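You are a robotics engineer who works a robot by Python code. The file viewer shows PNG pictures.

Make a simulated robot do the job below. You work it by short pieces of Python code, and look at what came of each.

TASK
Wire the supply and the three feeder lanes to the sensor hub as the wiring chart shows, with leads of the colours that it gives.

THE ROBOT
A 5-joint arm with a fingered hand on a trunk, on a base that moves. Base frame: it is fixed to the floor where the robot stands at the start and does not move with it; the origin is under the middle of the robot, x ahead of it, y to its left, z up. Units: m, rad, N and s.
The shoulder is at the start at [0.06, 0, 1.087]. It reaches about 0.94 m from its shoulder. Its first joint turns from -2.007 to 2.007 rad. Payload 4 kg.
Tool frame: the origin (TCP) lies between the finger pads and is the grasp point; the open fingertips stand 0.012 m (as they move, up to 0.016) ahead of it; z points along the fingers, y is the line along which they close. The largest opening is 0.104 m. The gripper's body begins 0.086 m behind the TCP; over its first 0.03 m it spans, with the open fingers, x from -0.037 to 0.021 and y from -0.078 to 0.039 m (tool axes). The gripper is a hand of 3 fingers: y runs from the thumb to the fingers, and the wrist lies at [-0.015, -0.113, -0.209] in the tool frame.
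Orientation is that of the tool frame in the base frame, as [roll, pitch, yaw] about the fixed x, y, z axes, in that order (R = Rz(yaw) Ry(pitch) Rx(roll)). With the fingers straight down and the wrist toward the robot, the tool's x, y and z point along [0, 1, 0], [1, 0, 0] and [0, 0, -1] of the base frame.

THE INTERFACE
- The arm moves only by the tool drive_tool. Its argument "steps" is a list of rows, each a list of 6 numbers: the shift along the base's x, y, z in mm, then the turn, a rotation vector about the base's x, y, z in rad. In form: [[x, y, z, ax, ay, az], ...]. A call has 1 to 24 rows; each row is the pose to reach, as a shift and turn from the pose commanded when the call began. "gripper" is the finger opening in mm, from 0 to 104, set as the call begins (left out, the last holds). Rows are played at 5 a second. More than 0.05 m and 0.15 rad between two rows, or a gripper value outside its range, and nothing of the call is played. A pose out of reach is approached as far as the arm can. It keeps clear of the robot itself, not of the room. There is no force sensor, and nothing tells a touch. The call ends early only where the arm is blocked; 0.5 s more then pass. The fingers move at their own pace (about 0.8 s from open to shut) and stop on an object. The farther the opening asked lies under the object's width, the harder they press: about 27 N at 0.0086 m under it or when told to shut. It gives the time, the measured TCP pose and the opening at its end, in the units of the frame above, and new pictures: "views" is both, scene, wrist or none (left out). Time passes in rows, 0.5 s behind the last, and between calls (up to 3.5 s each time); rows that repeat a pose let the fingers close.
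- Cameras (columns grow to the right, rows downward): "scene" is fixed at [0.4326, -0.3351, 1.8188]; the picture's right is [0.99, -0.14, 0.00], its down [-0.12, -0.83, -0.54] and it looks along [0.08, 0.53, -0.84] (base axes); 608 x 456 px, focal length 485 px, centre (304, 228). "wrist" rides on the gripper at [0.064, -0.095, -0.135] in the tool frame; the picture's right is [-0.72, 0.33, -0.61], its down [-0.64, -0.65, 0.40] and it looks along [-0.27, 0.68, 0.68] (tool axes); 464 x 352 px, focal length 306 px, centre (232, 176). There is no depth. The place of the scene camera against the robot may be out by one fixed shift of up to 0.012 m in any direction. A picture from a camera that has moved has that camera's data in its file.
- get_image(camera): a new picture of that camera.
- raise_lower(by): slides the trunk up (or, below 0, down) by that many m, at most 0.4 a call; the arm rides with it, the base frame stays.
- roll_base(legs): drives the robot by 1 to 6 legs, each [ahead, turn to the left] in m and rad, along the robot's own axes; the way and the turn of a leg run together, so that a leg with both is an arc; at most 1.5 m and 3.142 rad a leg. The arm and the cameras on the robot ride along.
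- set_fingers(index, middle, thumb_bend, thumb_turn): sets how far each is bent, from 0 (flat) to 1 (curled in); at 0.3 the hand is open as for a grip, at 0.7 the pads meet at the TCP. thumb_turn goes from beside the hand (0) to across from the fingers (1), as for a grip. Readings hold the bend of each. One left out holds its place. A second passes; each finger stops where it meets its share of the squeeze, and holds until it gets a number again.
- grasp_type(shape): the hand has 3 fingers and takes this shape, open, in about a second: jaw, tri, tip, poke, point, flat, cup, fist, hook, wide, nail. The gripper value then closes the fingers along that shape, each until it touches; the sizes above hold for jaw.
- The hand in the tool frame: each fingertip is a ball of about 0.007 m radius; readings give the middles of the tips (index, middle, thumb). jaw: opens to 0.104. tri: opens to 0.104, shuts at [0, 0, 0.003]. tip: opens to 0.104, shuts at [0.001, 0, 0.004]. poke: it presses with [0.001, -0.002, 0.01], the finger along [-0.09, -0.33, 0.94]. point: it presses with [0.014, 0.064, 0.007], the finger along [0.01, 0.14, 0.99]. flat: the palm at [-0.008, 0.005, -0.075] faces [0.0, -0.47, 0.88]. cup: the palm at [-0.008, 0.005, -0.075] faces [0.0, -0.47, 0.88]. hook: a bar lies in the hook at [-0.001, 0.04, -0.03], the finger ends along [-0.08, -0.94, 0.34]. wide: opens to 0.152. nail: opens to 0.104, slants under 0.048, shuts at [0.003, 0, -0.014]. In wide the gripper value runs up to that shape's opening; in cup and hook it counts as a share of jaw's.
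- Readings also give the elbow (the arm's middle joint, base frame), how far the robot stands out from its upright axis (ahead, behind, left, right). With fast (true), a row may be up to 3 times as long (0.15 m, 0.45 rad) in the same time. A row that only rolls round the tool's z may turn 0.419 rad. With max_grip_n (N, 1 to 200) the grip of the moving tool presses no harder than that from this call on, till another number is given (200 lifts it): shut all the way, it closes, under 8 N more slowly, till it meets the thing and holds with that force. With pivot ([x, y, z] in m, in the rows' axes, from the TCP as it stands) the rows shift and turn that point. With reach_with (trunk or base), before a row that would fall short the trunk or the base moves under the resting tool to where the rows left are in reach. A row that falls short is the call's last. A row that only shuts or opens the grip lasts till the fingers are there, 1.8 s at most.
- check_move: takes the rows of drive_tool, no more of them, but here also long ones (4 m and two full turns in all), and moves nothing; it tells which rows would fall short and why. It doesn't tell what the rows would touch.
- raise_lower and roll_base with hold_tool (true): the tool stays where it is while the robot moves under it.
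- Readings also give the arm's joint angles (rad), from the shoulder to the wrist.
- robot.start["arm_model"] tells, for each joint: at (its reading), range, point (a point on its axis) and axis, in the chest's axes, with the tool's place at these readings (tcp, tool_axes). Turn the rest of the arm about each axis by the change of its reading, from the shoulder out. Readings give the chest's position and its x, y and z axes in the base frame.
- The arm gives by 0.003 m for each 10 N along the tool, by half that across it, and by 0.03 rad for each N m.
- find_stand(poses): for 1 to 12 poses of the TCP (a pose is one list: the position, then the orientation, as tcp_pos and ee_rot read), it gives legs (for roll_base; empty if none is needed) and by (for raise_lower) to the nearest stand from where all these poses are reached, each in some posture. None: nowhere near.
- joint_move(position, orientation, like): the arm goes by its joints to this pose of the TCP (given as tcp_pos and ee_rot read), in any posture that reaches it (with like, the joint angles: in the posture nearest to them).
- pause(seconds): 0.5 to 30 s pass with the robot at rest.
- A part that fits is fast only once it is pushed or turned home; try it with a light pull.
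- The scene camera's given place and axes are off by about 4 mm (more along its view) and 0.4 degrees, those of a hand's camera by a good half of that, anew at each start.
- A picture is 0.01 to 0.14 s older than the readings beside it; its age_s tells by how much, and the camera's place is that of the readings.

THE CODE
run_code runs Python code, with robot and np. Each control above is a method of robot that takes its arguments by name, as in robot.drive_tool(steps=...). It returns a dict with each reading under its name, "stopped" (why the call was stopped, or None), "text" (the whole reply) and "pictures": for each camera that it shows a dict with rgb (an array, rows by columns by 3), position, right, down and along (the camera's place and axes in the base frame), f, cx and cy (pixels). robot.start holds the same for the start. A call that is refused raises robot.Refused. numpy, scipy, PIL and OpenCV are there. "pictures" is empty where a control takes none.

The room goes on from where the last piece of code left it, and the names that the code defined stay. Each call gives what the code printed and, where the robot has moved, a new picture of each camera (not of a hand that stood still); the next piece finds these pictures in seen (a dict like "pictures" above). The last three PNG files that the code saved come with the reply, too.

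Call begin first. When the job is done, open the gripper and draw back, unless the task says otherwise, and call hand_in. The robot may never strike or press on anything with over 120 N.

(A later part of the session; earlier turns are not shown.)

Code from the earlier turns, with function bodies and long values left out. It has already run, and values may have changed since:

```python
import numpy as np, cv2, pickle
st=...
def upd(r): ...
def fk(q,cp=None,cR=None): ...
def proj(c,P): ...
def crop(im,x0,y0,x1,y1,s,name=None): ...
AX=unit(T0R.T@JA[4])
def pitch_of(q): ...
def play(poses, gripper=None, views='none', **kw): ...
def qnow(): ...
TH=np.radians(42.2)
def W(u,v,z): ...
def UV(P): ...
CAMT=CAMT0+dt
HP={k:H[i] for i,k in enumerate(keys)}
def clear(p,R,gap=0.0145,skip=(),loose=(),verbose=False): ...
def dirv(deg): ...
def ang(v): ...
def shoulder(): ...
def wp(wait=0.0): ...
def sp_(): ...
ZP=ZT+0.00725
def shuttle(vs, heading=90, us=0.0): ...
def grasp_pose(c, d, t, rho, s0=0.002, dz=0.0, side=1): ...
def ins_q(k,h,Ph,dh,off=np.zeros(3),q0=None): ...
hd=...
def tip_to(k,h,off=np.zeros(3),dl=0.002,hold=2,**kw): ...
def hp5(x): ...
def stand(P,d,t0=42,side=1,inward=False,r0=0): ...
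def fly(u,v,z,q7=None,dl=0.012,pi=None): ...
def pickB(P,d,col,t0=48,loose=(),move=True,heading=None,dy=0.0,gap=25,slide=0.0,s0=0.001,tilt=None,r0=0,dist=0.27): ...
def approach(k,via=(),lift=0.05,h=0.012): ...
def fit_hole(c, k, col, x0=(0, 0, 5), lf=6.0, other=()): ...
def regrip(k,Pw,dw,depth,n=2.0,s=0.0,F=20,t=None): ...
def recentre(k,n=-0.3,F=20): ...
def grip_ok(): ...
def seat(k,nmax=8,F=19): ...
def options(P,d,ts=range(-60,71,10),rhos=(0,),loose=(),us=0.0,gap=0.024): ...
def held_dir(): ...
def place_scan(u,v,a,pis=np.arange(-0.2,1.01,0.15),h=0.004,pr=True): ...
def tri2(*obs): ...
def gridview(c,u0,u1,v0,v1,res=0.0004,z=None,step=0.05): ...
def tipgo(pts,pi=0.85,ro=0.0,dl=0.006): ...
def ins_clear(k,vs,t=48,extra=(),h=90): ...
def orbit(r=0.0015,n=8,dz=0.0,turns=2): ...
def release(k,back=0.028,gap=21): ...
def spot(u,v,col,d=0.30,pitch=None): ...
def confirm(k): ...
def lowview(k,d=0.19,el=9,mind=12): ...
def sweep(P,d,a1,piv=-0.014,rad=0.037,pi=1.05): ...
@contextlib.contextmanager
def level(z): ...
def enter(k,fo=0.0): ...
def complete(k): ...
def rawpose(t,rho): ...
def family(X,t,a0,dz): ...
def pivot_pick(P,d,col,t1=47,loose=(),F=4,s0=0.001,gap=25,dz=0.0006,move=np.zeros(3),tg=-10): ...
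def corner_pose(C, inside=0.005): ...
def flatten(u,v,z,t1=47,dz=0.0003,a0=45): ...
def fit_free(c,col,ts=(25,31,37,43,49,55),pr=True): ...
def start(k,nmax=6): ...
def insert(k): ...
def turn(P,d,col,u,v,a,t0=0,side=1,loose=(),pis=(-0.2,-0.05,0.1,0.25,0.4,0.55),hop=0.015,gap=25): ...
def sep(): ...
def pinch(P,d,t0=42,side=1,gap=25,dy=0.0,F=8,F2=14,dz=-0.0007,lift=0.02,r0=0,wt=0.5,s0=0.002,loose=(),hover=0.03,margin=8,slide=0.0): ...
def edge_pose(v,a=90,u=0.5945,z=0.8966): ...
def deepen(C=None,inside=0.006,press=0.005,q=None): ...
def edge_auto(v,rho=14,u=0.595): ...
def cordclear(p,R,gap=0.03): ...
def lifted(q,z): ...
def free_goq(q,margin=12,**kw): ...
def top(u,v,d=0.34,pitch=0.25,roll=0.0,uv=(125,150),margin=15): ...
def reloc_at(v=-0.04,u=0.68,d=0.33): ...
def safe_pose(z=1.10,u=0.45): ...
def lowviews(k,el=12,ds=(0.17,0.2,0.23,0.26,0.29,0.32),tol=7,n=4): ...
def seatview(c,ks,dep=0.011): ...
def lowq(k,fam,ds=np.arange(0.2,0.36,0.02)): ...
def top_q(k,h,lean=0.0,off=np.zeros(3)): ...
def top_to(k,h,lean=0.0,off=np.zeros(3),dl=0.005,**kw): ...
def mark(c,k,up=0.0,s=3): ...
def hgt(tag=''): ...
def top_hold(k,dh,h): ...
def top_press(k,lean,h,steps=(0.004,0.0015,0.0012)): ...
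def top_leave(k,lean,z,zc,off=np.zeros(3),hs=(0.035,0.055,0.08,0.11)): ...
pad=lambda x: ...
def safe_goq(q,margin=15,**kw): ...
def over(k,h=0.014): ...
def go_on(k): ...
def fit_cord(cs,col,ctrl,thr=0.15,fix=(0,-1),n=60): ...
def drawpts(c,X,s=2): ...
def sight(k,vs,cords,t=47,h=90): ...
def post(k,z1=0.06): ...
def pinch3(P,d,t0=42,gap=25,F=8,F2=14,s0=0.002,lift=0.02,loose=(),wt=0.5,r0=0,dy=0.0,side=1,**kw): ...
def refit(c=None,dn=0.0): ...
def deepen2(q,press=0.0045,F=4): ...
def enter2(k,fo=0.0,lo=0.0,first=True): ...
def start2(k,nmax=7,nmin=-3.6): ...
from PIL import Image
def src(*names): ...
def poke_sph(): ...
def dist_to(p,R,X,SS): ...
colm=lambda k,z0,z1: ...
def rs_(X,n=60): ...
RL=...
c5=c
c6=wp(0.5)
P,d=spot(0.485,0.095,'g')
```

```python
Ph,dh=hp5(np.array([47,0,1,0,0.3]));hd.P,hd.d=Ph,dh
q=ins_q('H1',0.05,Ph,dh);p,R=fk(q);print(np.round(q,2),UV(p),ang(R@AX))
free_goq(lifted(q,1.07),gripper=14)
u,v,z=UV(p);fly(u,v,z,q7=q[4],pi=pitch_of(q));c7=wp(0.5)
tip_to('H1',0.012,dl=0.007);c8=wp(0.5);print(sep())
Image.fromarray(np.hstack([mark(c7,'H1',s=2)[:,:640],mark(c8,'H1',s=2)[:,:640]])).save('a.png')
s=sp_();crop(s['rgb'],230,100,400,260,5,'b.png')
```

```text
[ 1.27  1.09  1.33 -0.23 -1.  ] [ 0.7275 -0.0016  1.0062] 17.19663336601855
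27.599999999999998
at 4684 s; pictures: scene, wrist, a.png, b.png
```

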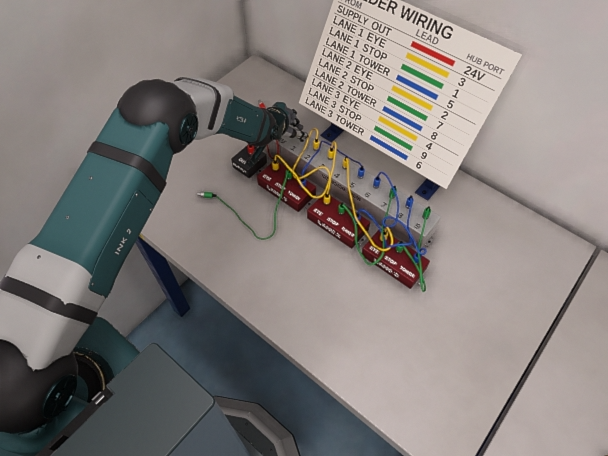

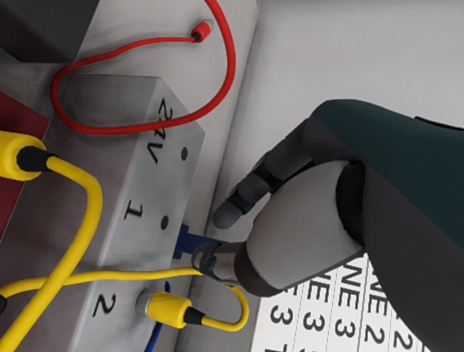

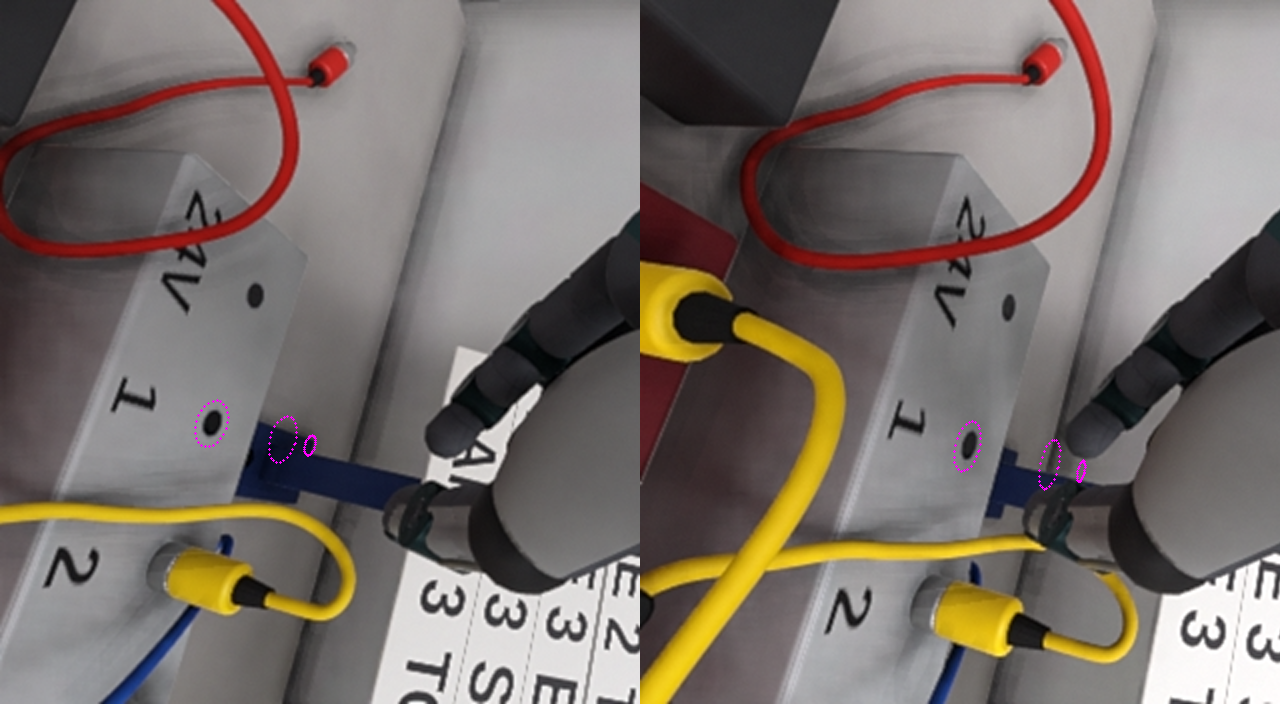

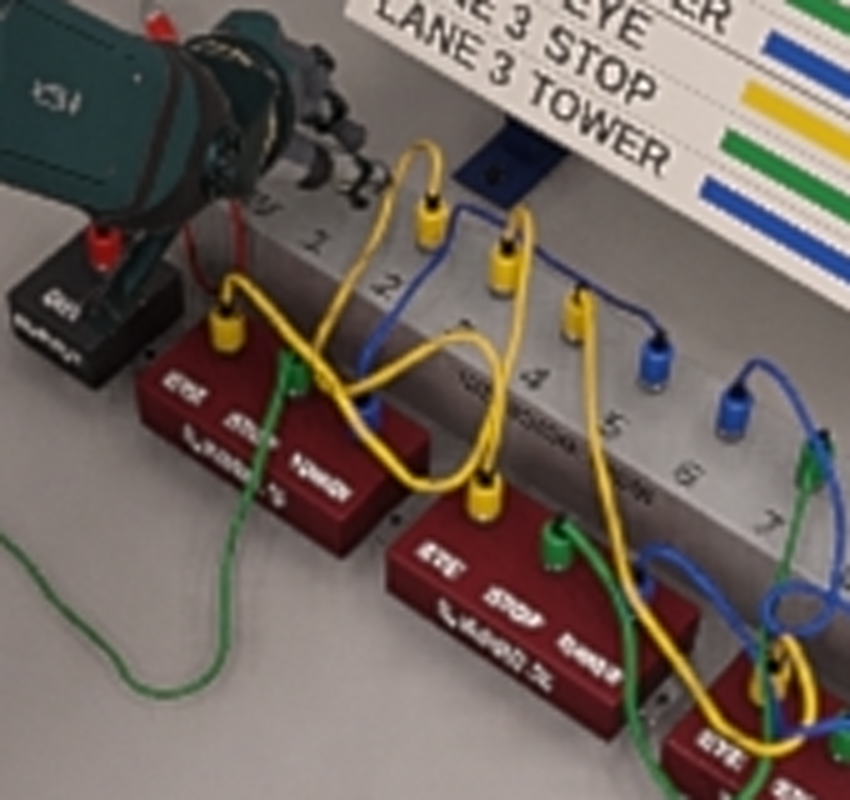

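```python
tip_to('H1',0.06,dl=0.012);u,v,z=UV(st.Cp);fly(u-0.02,v,1.08)
s=sp_()
E1=fit_cord([s,c7,c8,c5],'y',[(0.634,0.003,0.934),(0.634,0.001,0.947),(0.634,-0.009,0.956),(0.632,-0.03,0.953),(0.627,-0.055,0.944),(0.62,-0.08,0.935)],n=50,fix=(0,))
print(np.round(UV(rs_(E1,10)),3))
YL=fit_cord([s,c7,c8,c6],'y',[(0.7295,-0.047,0.962),(0.733,-0.047,0.98),(0.742,-0.038,0.982),(0.738,-0.027,0.965),(0.72,-0.026,0.948),(0.695,-0.028,0.935),(0.665,-0.035,0.925)],n=60,fix=(0,))
print(np.round(UV(rs_(YL,10)),3))
X=np.vstack([YL,E1])
Image.fromarray(drawpts(s,X,5)[550:1100,1150:1800]).save('a.png')
Image.fromarray(np.hstack([drawpts(c_,X,2)[:,:560] for c_ in (c7,c8)])).save('b.png')
for t in (42,47,52):
  for vs in (-0.36,-0.32,-0.28,-0.24,-0.2,-0.1,0.0,0.05,0.09):
    print(t,end=' ');sight('H1',vs,dict(E=E1,Y=YL,R=RL),t=t)
```

```text
[[ 0.634  0.003  0.934]
 [ 0.647 -0.004  0.932]
 [ 0.66  -0.012  0.93 ]
 [ 0.672 -0.019  0.928]
 [ 0.685 -0.026  0.926]
 [ 0.698 -0.034  0.924]
 [ 0.701 -0.035  0.929]
 [ 0.687 -0.03   0.932]
 [ 0.677 -0.036  0.926]
 [ 0.676 -0.036  0.926]]
[[ 0.729 -0.047  0.962]
 [ 0.731 -0.048  0.973]
 [ 0.735 -0.045  0.983]
 [ 0.739 -0.035  0.981]
 [ 0.739 -0.028  0.972]
 [ 0.734 -0.025  0.963]
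 [ 0.727 -0.026  0.954]
 [ 0.719 -0.027  0.945]
 [ 0.713 -0.029  0.944]
 [ 0.702 -0.031  0.94 ]]
42 H1 vs -0.36 r 28 cam [ 0.564 -0.048  0.999] ['E sight 26 hand 28', 'Y sight 23 hand 1', 'R sight 65 hand 20'] [(12.9, 'tips', 'plugH2'), (17.4, 'thumb', 'plugH2')]
42 H1 vs -0.32 r 25 cam [ 0.562 -0.041  0.999] ['E sight 28 hand 28', 'Y sight 23 hand 2', 'R sight 64 hand 20'] [(13.3, 'tips', 'plugH2'), (18.7, 'thumb', 'plugH2')]
42 H1 vs -0.28 r 23 cam [ 0.56  -0.033  0.999] ['E sight 30 hand 28', 'Y sight 23 hand 2', 'R sight 63 hand 20'] [(13.8, 'tips', 'plugH2'), (20.1, 'thumb', 'plugH2')]
42 H1 vs -0.24 r 20 cam [ 0.559 -0.025  0.999] ['E sight 32 hand 28', 'Y sight 23 hand 3', 'R sight 61 hand 21'] [(14.4, 'tips', 'plugH2'), (20.4, 'tips', 'HUB')]
42 H1 vs -0.20 r 17 cam [ 0.558 -0.016  0.999] ['E sight 34 hand 28', 'Y sight 23 hand 3', 'R sight 60 hand 22'] [(15.1, 'tips', 'plugH2'), (20.4, 'tips', 'HUB')]
42 H1 vs -0.10 r 10 cam [0.558 0.006 0.999] ['E sight 39 hand 29', 'Y sight 23 hand 5', 'R sight 55 hand 25'] [(17.0, 'tips', 'plugH2'), (20.4, 'tips', 'HUB')]
42 H1 vs 0.00 r 2 cam [0.561 0.029 0.999] ['E sight 42 hand 29', 'Y sight 23 hand 7', 'R sight 49 hand 29'] [(19.2, 'tips', 'plugH2'), (20.4, 'tips', 'HUB')]
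42 H1 vs 0.05 r -2 cam [0.563 0.041 0.999] ['E sight 43 hand 29', 'Y sight 23 hand 8', 'R sight 46 hand 30'] [(20.4, 'tips', 'HUB'), (20.4, 'tips', 'plugH2')]
42 H1 vs 0.09 r -5 cam [0.566 0.05  0.999] ['E sight 43 hand 29', 'Y sight 23 hand 8', 'R sight 43 hand 32'] [(20.4, 'tips', 'HUB'), (21.3, 'tips', 'plugH2')]
47 H1 vs -0.36 r 28 cam [ 0.566 -0.042  1.011] ['E sight 30 hand 29', 'Y sight 23 hand 2', 'R sight 64 hand 25'] [(13.3, 'tips', 'plugH2'), (18.4, 'thumb', 'plugH2')]
47 H1 vs -0.32 r 25 cam [ 0.565 -0.035  1.011] ['E sight 31 hand 29', 'Y sight 23 hand 2', 'R sight 63 hand 26'] [(13.8, 'tips', 'plugH2'), (19.7, 'thumb', 'plugH2')]
47 H1 vs -0.28 r 23 cam [ 0.563 -0.027  1.011] ['E sight 33 hand 29', 'Y sight 23 hand 2', 'R sight 62 hand 27'] [(14.4, 'tips', 'plugH2'), (20.4, 'tips', 'HUB')]
47 H1 vs -0.24 r 20 cam [ 0.562 -0.019  1.011] ['E sight 35 hand 29', 'Y sight 23 hand 3', 'R sight 61 hand 28'] [(15.0, 'tips', 'plugH2'), (20.4, 'tips', 'HUB')]
47 H1 vs -0.20 r 17 cam [ 0.562 -0.011  1.011] ['E sight 37 hand 29', 'Y sight 23 hand 4', 'R sight 60 hand 29'] [(15.7, 'tips', 'plugH2'), (20.4, 'tips', 'HUB')]
47 H1 vs -0.10 r 9 cam [0.562 0.011 1.011] ['E sight 40 hand 29', 'Y sight 23 hand 5', 'R sight 55 hand 34'] [(17.7, 'tips', 'plugH2'), (20.4, 'tips', 'HUB')]
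47 H1 vs 0.00 r 2 cam [0.565 0.034 1.011] ['E sight 43 hand 29', 'Y sight 23 hand 7', 'R sight 49 hand 37'] [(19.9, 'tips', 'plugH2'), (20.4, 'tips', 'HUB')]
47 H1 vs 0.05 r -2 cam [0.568 0.045 1.011] ['E sight 43 hand 29', 'Y sight 23 hand 8', 'R sight 46 hand 39'] [(20.4, 'tips', 'HUB'), (21.2, 'tips', 'plugH2')]
47 H1 vs 0.09 r -5 cam [0.571 0.054 1.011] ['E sight 43 hand 30', 'Y sight 23 hand 9', 'R sight 43 hand 37'] [(20.4, 'tips', 'HUB'), (21.7, 'mid', 'chart')]
52 H1 vs -0.36 r 28 cam [ 0.569 -0.035  1.023] ['E sight 33 hand 30', 'Y sight 23 hand 2', 'R sight 64 hand 31'] [(13.9, 'tips', 'plugH2'), (19.4, 'thumb', 'plugH2')]
52 H1 vs -0.32 r 25 cam [ 0.568 -0.028  1.023] ['E sight 34 hand 30', 'Y sight 23 hand 3', 'R sight 63 hand 32'] [(14.4, 'tips', 'plugH2'), (20.3, 'tips', 'HUB')]
52 H1 vs -0.28 r 22 cam [ 0.567 -0.021  1.023] ['E sight 36 hand 30', 'Y sight 23 hand 3', 'R sight 62 hand 33'] [(15.0, 'tips', 'plugH2'), (20.3, 'tips', 'HUB')]
52 H1 vs -0.24 r 20 cam [ 0.566 -0.013  1.023] ['E sight 37 hand 30', 'Y sight 23 hand 4', 'R sight 61 hand 35'] [(15.7, 'tips', 'plugH2'), (20.3, 'tips', 'HUB')]
52 H1 vs -0.20 r 17 cam [ 0.566 -0.005  1.023] ['E sight 39 hand 30', 'Y sight 23 hand 4', 'R sight 60 hand 36'] [(16.4, 'tips', 'plugH2'), (20.3, 'tips', 'HUB')]
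52 H1 vs -0.10 r 9 cam [0.567 0.017 1.023] ['E sight 42 hand 29', 'Y sight 23 hand 6', 'R sight 55 hand 41'] [(18.5, 'tips', 'plugH2'), (20.3, 'tips', 'HUB')]
52 H1 vs 0.00 r 1 cam [0.571 0.038 1.023] ['E sight 43 hand 29', 'Y sight 23 hand 8', 'R sight 50 hand 45'] [(20.3, 'tips', 'HUB'), (20.9, 'tips', 'plugH2')]
52 H1 vs 0.05 r -3 cam [0.574 0.049 1.023] ['E sight 43 hand 30', 'Y sight 23 hand 9', 'R sight 46 hand 42'] [(19.9, 'mid', 'chart'), (20.3, 'tips', 'HUB')]
52 H1 vs 0.09 r -6 cam [0.577 0.058 1.023] ['E sight 43 hand 30', 'Y sight 23 hand 10', 'R sight 44 hand 40'] [(18.3, 'mid', 'chart'), (20.3, 'tips', 'HUB')]
at 4688 s; pictures: scene, wrist, a.png, b.png
```

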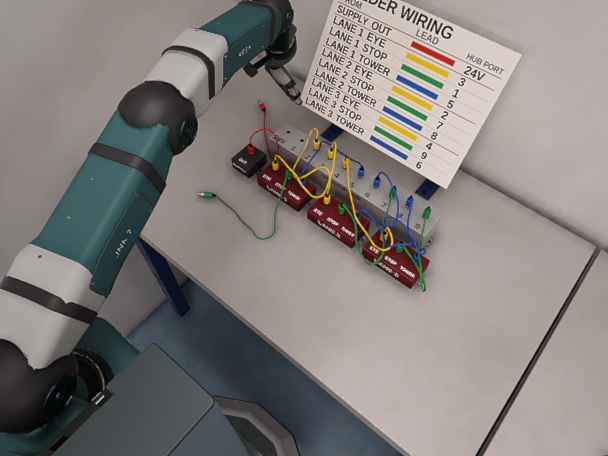

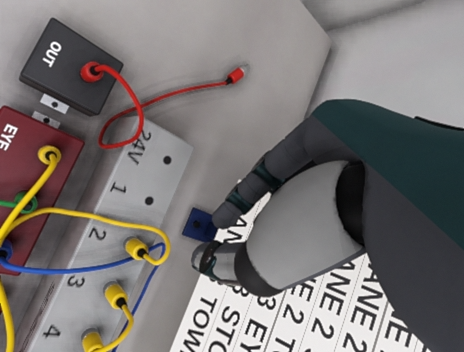

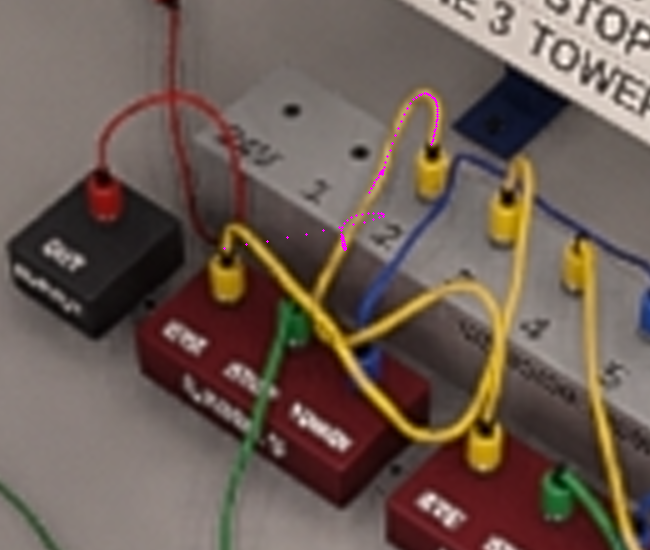

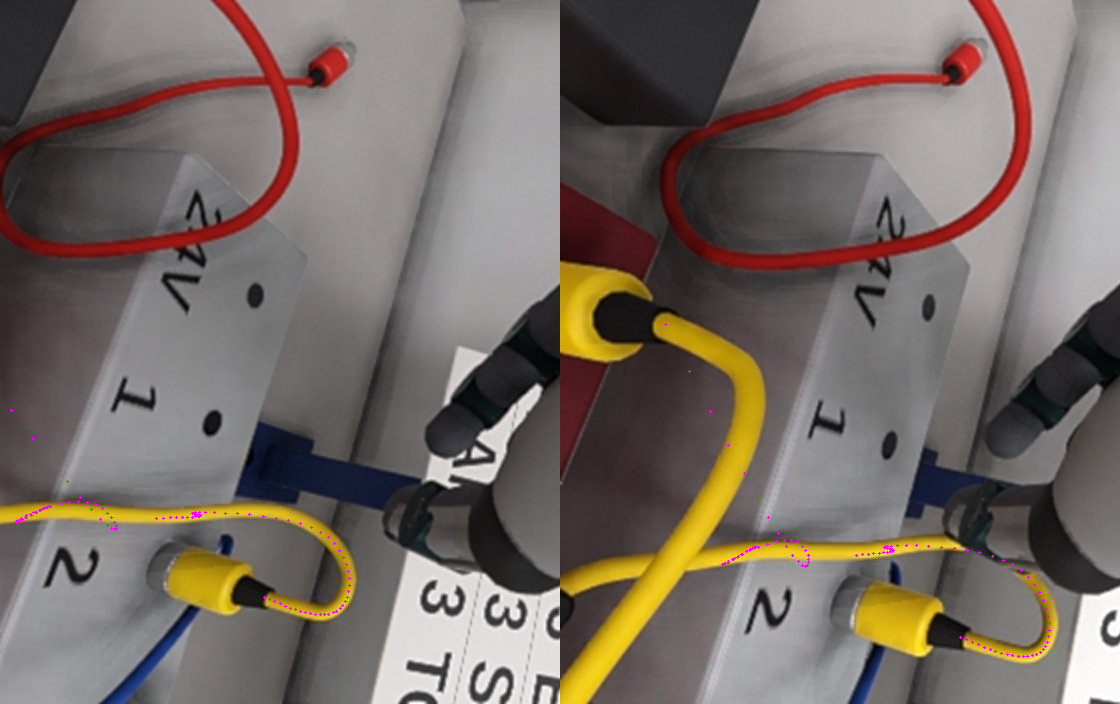

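```python
E1=rs_(np.array([W(0.634,0.003,0.934),W(0.634,0.001,0.947),W(0.635,-0.009,0.957),W(0.633,-0.033,0.951),W(0.627,-0.06,0.942)]),30)
Image.fromarray(drawpts(c8,E1,2)[:,:560]).save('a.png')
for t in (44,47,50):
    for vs in (-0.3,-0.2): sight('H1',vs,dict(E=E1,Y=YL,R=RL),t=t)
for h in (0.012,0.0,-0.011):
    p,R=fk(ins_q('H1',h,Ph,dh));cc=dict(c8);cc['position']=p+R@CAMT
    Rr=R@c8['CR'].T
    for a in ('right','down','along'): cc[a]=Rr@c8[a]
    print(h,np.round(proj(cc,HP['H1'])),np.round(proj(cc,E1)[np.argmax(proj(cc,E1)[:,0])]))
print(clear(st.p,st.R,0.014)[:3])
```

```text
H1 vs -0.30 r 24 cam [ 0.562 -0.035  1.004] ['E sight 29 hand 38', 'Y sight 23 hand 2', 'R sight 63 hand 22'] [(13.8, 'tips', 'plugH2'), (19.8, 'thumb', 'plugH2')]
H1 vs -0.20 r 17 cam [ 0.559 -0.014  1.004] ['E sight 23 hand 37', 'Y sight 23 hand 3', 'R sight 60 hand 25'] [(15.3, 'tips', 'plugH2'), (20.4, 'tips', 'HUB')]
H1 vs -0.30 r 24 cam [ 0.564 -0.031  1.011] ['E sight 36 hand 41', 'Y sight 23 hand 2', 'R sight 63 hand 26'] [(14.1, 'tips', 'plugH2'), (20.3, 'thumb', 'plugH2')]
H1 vs -0.20 r 17 cam [ 0.562 -0.011  1.011] ['E sight 32 hand 40', 'Y sight 23 hand 4', 'R sight 60 hand 29'] [(15.7, 'tips', 'plugH2'), (20.4, 'tips', 'HUB')]
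H1 vs -0.30 r 24 cam [ 0.566 -0.027  1.018] ['E sight 42 hand 43', 'Y sight 23 hand 3', 'R sight 63 hand 30'] [(14.4, 'tips', 'plugH2'), (20.4, 'tips', 'HUB')]
H1 vs -0.20 r 17 cam [ 0.564 -0.007  1.018] ['E sight 40 hand 42', 'Y sight 23 hand 4', 'R sight 60 hand 34'] [(16.1, 'tips', 'plugH2'), (20.4, 'tips', 'HUB')]
0.012 [157. 223.] [ 84. 214.]
0.0 [174. 227.] [118. 222.]
-0.011 [190. 231.] [152. 230.]
[(37.3, 'palm', 'chart'), (43.5, 'mid', 'chart'), (57.0, 'fing', 'chart')]
at 4688 s; pictures: a.png
```

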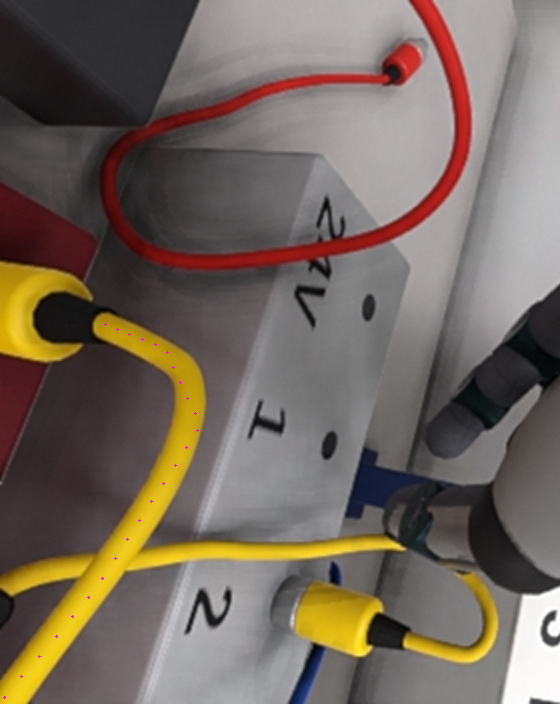

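```python
for (u,v) in ((0.50,0.075),(0.50,0.05)):
    for a in (70,75,80):
        print(u,v,a,end=' ');stand(W(u,v,ZP),dirv(a),t0=48)
P,d=turn(P,d,'g',0.50,0.07,74,t0=-2,side=1)
```

```text
0.5 0.075 70 stand V -0.197 r 24.6
0.5 0.075 75 stand V -0.254 r 29.6
0.5 0.075 80 stand V -0.318 r 34.6
0.5 0.05 70 stand V -0.222 r 24.6
0.5 0.05 75 stand V -0.279 r 29.6
0.5 0.05 80 stand V -0.343 r 34.6
relook U 0.4847 V 0.0946 ang 123.4 tilt -6.9 err 0.13
t,rho [-2.2 -0. ] q [ 1.04  1.09  1.77 -0.36 -0.06] e 0.0000 [(-0.3, 'tips', 'table'), (11.6, 'fing', 'table'), (17.2, 'thumb', 'table')]
sep [41.3 41.3 42.6 24.1] held up 1.9 2.9
lifted sep 23.2
pi -0.20 q7 0.75 ang 71 tilt 6 centre up 13.8 plug gap 11.8 [(1.5, 'tips', 'table'), (3.2, 'fing', 'table')]
pi -0.05 q7 0.75 ang 71 tilt 0 centre up 12.5 plug gap 12.5 [(1.5, 'tips', 'table'), (5.1, 'fing', 'table')]
pi 0.10 q7 0.75 ang 71 tilt -6 centre up 11.0 plug gap 13.0 [(1.5, 'tips', 'table'), (6.9, 'fing', 'table')]
pi 0.25 q7 0.75 ang 72 tilt -12 centre up 9.3 plug gap 10.5 [(1.5, 'tips', 'table'), (8.5, 'fing', 'table')]
pi 0.40 q7 0.80 ang 71 tilt -18 centre up 7.5 plug gap 6.5 [(1.5, 'tips', 'table'), (9.7, 'fing', 'table')]
pi 0.55 q7 0.80 ang 73 tilt -24 centre up 5.5 plug gap 2.6 [(1.5, 'tips', 'table'), (10.8, 'fing', 'table')]
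[ 1.13  1.08  1.77 -0.26  0.8 ]
view from 0.33
0 g U 0.4986 V 0.0684 ang 91.9 err 0.12
at 4714 s; pictures: scene, wrist, a.png
```

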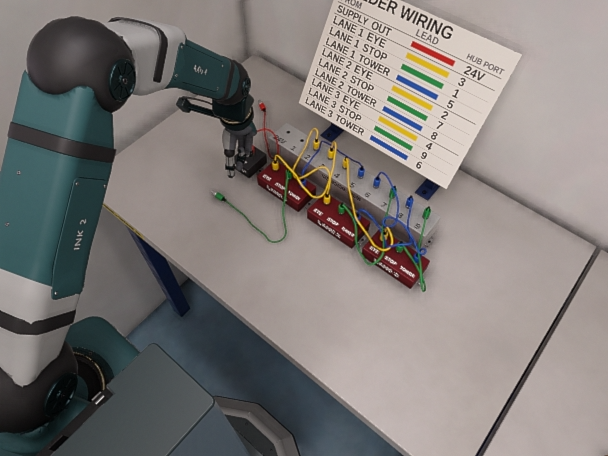

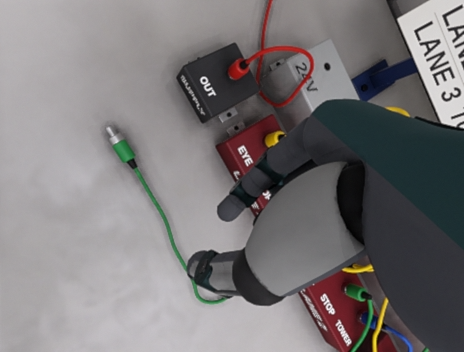

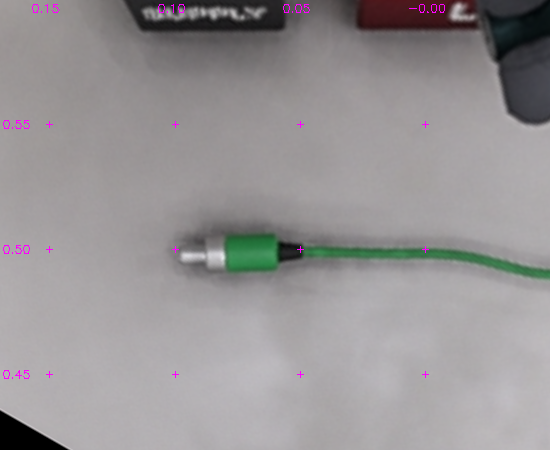

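```python
options(P,d,ts=range(0,50,5))
for (u,v) in ((0.525,0.06),):
    for a in (65,70,75):
        print(u,v,a,end=' ');stand(W(u,v,ZP),dirv(a),t0=48);p_,R_=grasp_pose(W(u,v,ZP),dirv(a),48,0);print(clear(p_,R_,0.03)[:4])
```

```text
side 1 t 0 rho 0 r 2 vs 0.037 [ 1.53  1.03  2.   -0.54 -0.  ] [(11.3, 'fing', 'table'), (16.8, 'thumb', 'table')]
side 1 t 5 rho 0 r 8 vs -0.027 [ 1.42  1.04  1.98 -0.53  0.14] [(11.4, 'fing', 'table'), (16.8, 'thumb', 'table')]
side 1 t 10 rho 0 r 15 vs -0.090 [ 1.31  1.06  1.94 -0.53  0.28] [(11.3, 'fing', 'table'), (16.6, 'thumb', 'table')]
side 1 t 15 rho 0 r 21 vs -0.153 [ 1.2   1.08  1.89 -0.52  0.42] [(11.2, 'fing', 'table'), (16.2, 'thumb', 'table')]
side 1 t 20 rho 0 r 26 vs -0.214 [ 1.11  1.12  1.81 -0.51  0.54] [(11.0, 'fing', 'table'), (15.7, 'thumb', 'table')]
side 1 t 25 rho 0 r 31 vs -0.274 [ 1.02  1.16  1.72 -0.5   0.66] [(10.6, 'fing', 'table'), (15.0, 'thumb', 'table')]
side 1 t 30 rho 0 r 35 vs -0.332 [ 0.95  1.22  1.61 -0.49  0.76] [(10.2, 'fing', 'table'), (14.3, 'thumb', 'table')]
side 1 t 35 rho 0 r 39 vs -0.387 [ 0.88  1.28  1.48 -0.48  0.86] [(9.7, 'fing', 'table'), (13.4, 'thumb', 'table')]
side 1 t 40 rho 0 r 42 vs -0.440 [ 0.83  1.35  1.33 -0.46  0.95] [(9.2, 'fing', 'table'), (12.4, 'thumb', 'table')]
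side 1 t 45 rho 0 r 45 vs -0.488 [ 0.78  1.44  1.17 -0.44  1.03] [(8.5, 'fing', 'table'), (11.2, 'thumb', 'table')]
0.525 0.06 65 stand V -0.169 r 19.6
[(0.0, 'tips', 'table'), (8.8, 'fing', 'table'), (11.2, 'thumb', 'table'), (13.2, 'mid', 'table')]
0.525 0.06 70 stand V -0.224 r 24.6
[(0.0, 'tips', 'table'), (8.8, 'fing', 'table'), (11.2, 'thumb', 'table'), (13.2, 'mid', 'table')]
0.525 0.06 75 stand V -0.283 r 29.6
[(0.0, 'tips', 'table'), (8.8, 'fing', 'table'), (11.2, 'thumb', 'table'), (13.2, 'mid', 'table')]
at 4714 s; pictures: none, as the robot has not moved
```

```python
P,d=turn(P,d,'g',0.527,0.055,58,t0=19,side=1,pis=(0.1,0.25,0.4,0.55,0.7,0.85))
```

```text
view from 0.31
relook U 0.4983 V 0.0680 ang 92.1 tilt -0.0 err 0.12
t,rho [19. -0.] q [ 1.12  1.11  1.84 -0.52  0.52] e 0.0000 [(-0.3, 'tips', 'table'), (11.4, 'fing', 'table'), (16.2, 'thumb', 'table')]
routing round the cords
sep [38.8 40.2 39.9 24.4] held up 1.9 2.7
lifted sep 24.6
pi 0.10 q7 1.20 ang 54 tilt 10 centre up 11.5 plug gap 8.3 [(1.5, 'tips', 'table'), (6.4, 'fing', 'table')]
pi 0.25 q7 1.15 ang 57 tilt 3 centre up 10.4 plug gap 9.3 [(1.5, 'tips', 'table'), (7.4, 'fing', 'table')]
pi 0.40 q7 1.15 ang 57 tilt -4 centre up 9.1 plug gap 10.4 [(1.5, 'tips', 'table'), (8.2, 'fing', 'table')]
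pi 0.55 q7 1.20 ang 55 tilt -12 centre up 7.9 plug gap 9.1 [(1.5, 'tips', 'table'), (8.4, 'fing', 'table')]
pi 0.70 q7 1.20 ang 56 tilt -19 centre up 6.4 plug gap 5.2 [(1.5, 'tips', 'table'), (8.7, 'fing', 'table')]
pi 0.85 q7 1.25 ang 55 tilt -27 centre up 5.2 plug gap 1.3 [(1.5, 'tips', 'table'), (8.2, 'fing', 'table')]
[ 1.18  1.19  1.85 -0.75  1.25]
view from 0.35
0 g U 0.5243 V 0.0558 ang 81.2 err 0.12
at 4741 s; pictures: scene, wrist, a.png
```

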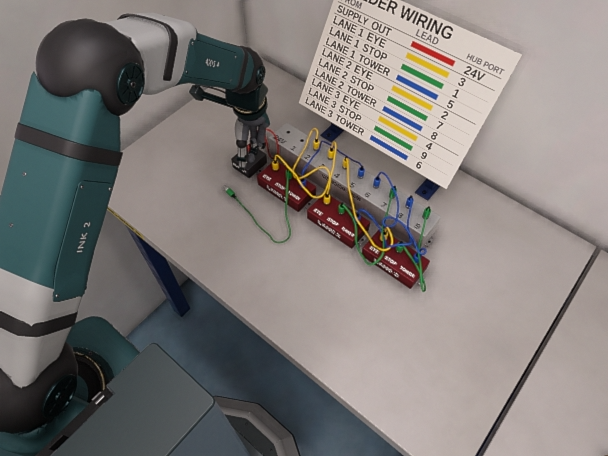

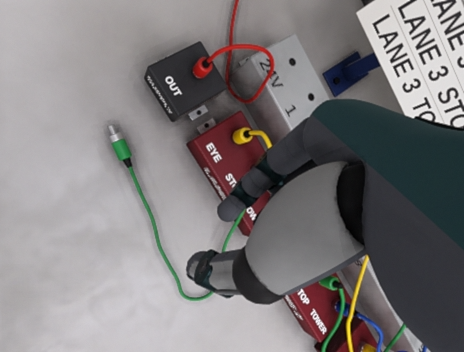

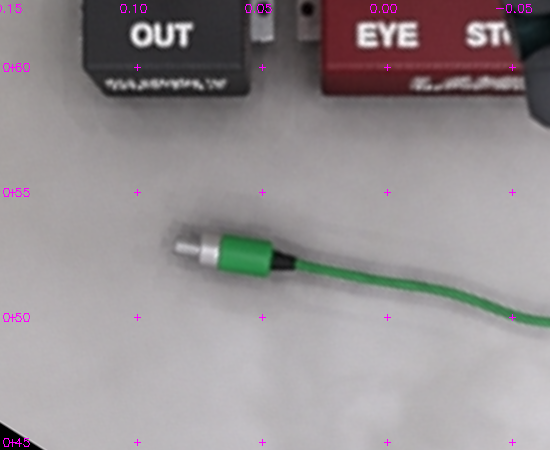

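```python
P,d=turn(P,d,'g',0.537,0.035,48,t0=30,side=1,pis=(0.25,0.4,0.55,0.7,0.85))
stand(P,d,t0=48)
```

```text
view from 0.35
relook U 0.5235 V 0.0557 ang 81.3 tilt -0.9 err 0.11
t,rho [27.6  0. ] q [ 1.17  1.15  1.81 -0.6   0.72] e 0.0000 [(-0.3, 'tips', 'table'), (10.8, 'fing', 'table'), (15.0, 'thumb', 'table')]
routing round the cords
sep [37.8 41.  41.  22.2] held up 4.2 3.1
lifted sep 23.7
pi 0.25 q7 1.40 ang 46 tilt 9 centre up 11.2 plug gap 8.4 [(1.5, 'tips', 'table'), (6.5, 'fing', 'table')]
pi 0.40 q7 1.40 ang 45 tilt 1 centre up 10.3 plug gap 10.0 [(1.5, 'tips', 'table'), (6.8, 'fing', 'table')]
pi 0.55 q7 1.40 ang 45 tilt -7 centre up 9.3 plug gap 11.6 [(1.5, 'tips', 'table'), (6.9, 'fing', 'table')]
pi 0.70 q7 1.40 ang 46 tilt -14 centre up 8.0 plug gap 8.3 [(1.5, 'tips', 'table'), (6.9, 'fing', 'table')]
pi 0.85 q7 1.45 ang 45 tilt -23 centre up 7.2 plug gap 4.6 [(1.5, 'tips', 'table'), (5.8, 'mid', 'table')]
[ 1.22  1.2   1.85 -0.76  1.45]
view from 0.35
0 g U 0.5342 V 0.0368 ang 77.1 err 0.11
stand V -0.339 r 31.7
at 4768 s; pictures: scene, wrist, a.png
```

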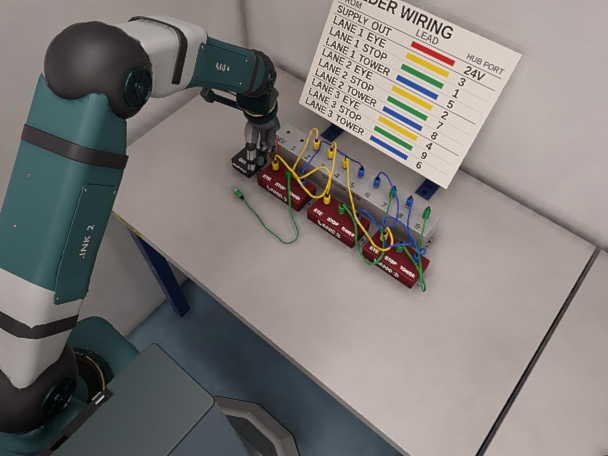

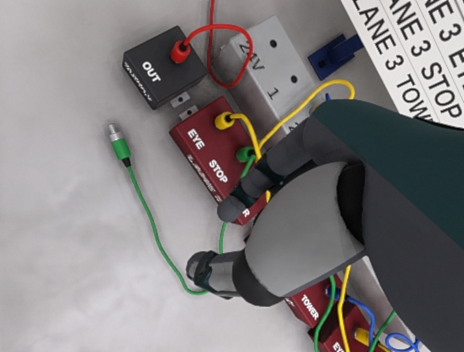

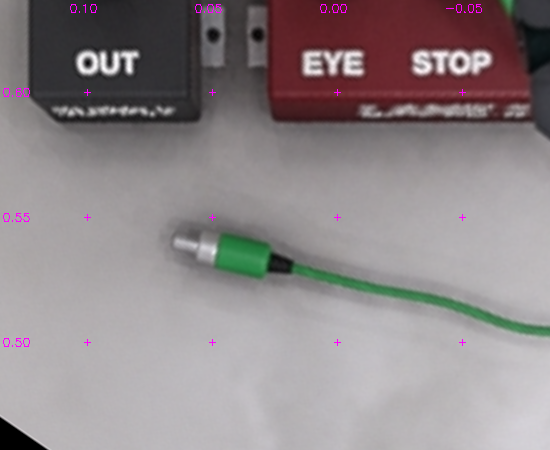

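```python
for vs in (-0.34,-0.32): ins_clear('H1',vs,t=47)
hd.rv=0.0
pickB(P,d,'g',t0=47,s0=0.0005)
```

```text
H1 vs -0.34 r 26 [ 1.11  1.37  0.93 -0.1  -1.  ] [(9.4, 'tips', 'HUB'), (13.3, 'tips', 'plugH2'), (15.0, 'thumb', 'plugH2')]
H1 vs -0.32 r 25 [ 1.13  1.34  0.99 -0.14 -1.  ] [(9.4, 'tips', 'HUB'), (13.5, 'tips', 'plugH2'), (15.7, 'thumb', 'plugH2')]
r 31 stand -0.333
shoulder [ 0.0018 -0.3342  1.286 ] heading 89.6
reloc holes [['H0', 'H1']] shift UV [-1.339   2.0047 -1.0938] rot [-0.7937  0.4382  1.0759] cost 2.2
view from 0.35
relook U 0.5326 V 0.0376 ang 77.4 tilt -1.1 err 0.12
routing round the cords
two views [-0.2 -0.3  2.9] ang 78.4 tilt -4.1 err 0.16
t,rho [45.   0.5] q [ 1.02  1.29  1.62 -0.75  1.02] e 0.0000 [(-0.6, 'tips', 'table'), (8.9, 'fing', 'table'), (11.2, 'thumb', 'table')]
sep [40.8 39.9 26.7 23.8] held up 1.9 -0.1
lifted sep 24.2
in hand [45.8 -1.9 -0.1 -0.3  1.7] sc 19 prior t 45.0 y 1.6
at 4790 s; pictures: scene, wrist, a.png
```

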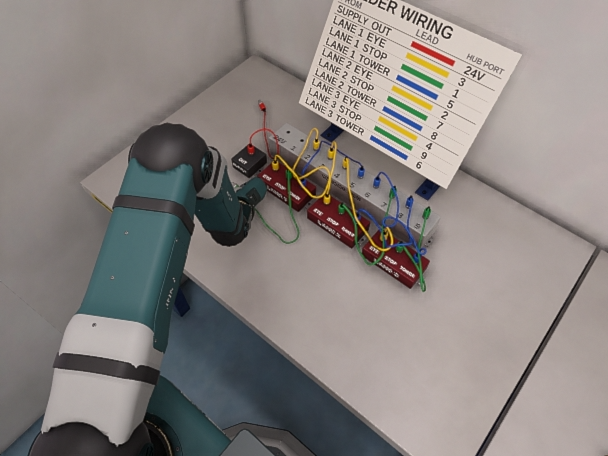

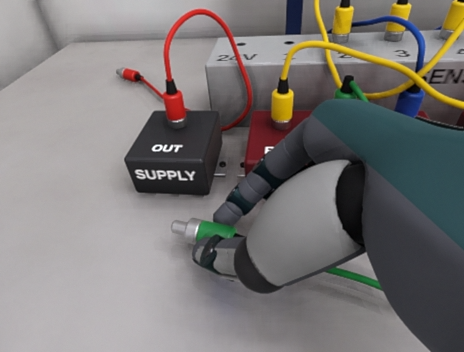

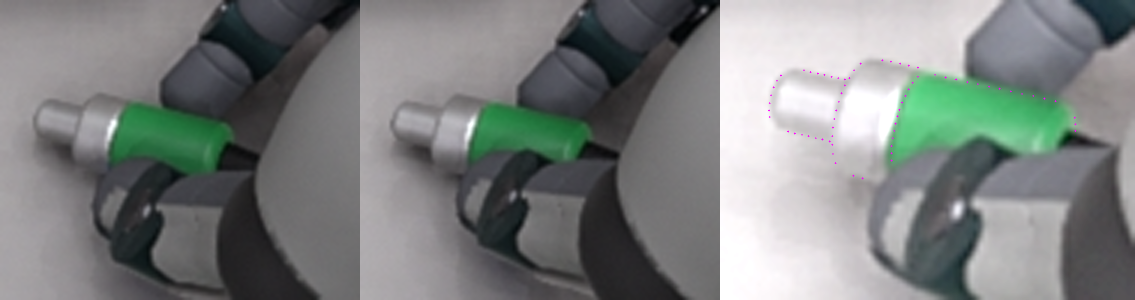

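```python
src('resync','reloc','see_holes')
q=qnow();pi0=pitch_of(q);print(pi0)
fly(0.515,0.0,0.915,pi=pi0,dl=0.008)
fly(0.51,-0.04,0.925,pi=pi0,dl=0.008)
shuttle(-0.20,90)
print(UV(st.p));c=refit()
s=sp_();crop(s['rgb'],170,130,380,290,5,'a.png')
```

```text
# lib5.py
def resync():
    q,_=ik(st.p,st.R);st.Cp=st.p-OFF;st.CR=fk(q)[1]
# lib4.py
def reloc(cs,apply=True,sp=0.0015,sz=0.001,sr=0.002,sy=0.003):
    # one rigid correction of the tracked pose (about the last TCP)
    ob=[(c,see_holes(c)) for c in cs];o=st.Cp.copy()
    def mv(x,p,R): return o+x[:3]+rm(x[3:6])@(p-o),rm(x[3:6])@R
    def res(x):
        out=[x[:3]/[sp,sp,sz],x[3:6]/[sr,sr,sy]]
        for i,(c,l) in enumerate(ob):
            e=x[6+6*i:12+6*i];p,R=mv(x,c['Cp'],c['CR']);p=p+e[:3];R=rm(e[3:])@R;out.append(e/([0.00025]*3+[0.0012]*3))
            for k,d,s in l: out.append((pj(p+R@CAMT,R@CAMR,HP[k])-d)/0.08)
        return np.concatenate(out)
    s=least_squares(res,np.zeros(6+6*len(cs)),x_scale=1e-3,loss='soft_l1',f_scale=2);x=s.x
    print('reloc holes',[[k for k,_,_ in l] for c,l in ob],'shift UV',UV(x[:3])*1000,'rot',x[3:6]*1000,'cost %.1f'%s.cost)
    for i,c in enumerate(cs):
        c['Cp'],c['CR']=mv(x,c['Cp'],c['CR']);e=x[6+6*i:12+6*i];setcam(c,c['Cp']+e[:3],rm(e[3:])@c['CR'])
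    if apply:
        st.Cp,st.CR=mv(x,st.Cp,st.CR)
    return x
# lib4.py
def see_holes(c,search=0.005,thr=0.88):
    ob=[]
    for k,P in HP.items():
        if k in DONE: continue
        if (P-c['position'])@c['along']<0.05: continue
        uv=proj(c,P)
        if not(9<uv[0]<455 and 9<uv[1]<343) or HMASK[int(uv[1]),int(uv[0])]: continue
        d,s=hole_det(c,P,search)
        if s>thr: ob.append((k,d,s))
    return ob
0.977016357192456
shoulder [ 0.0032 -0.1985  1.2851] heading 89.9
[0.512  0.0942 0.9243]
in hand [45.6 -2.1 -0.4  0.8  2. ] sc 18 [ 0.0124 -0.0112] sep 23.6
at 4795 s; pictures: scene, wrist, a.png
```

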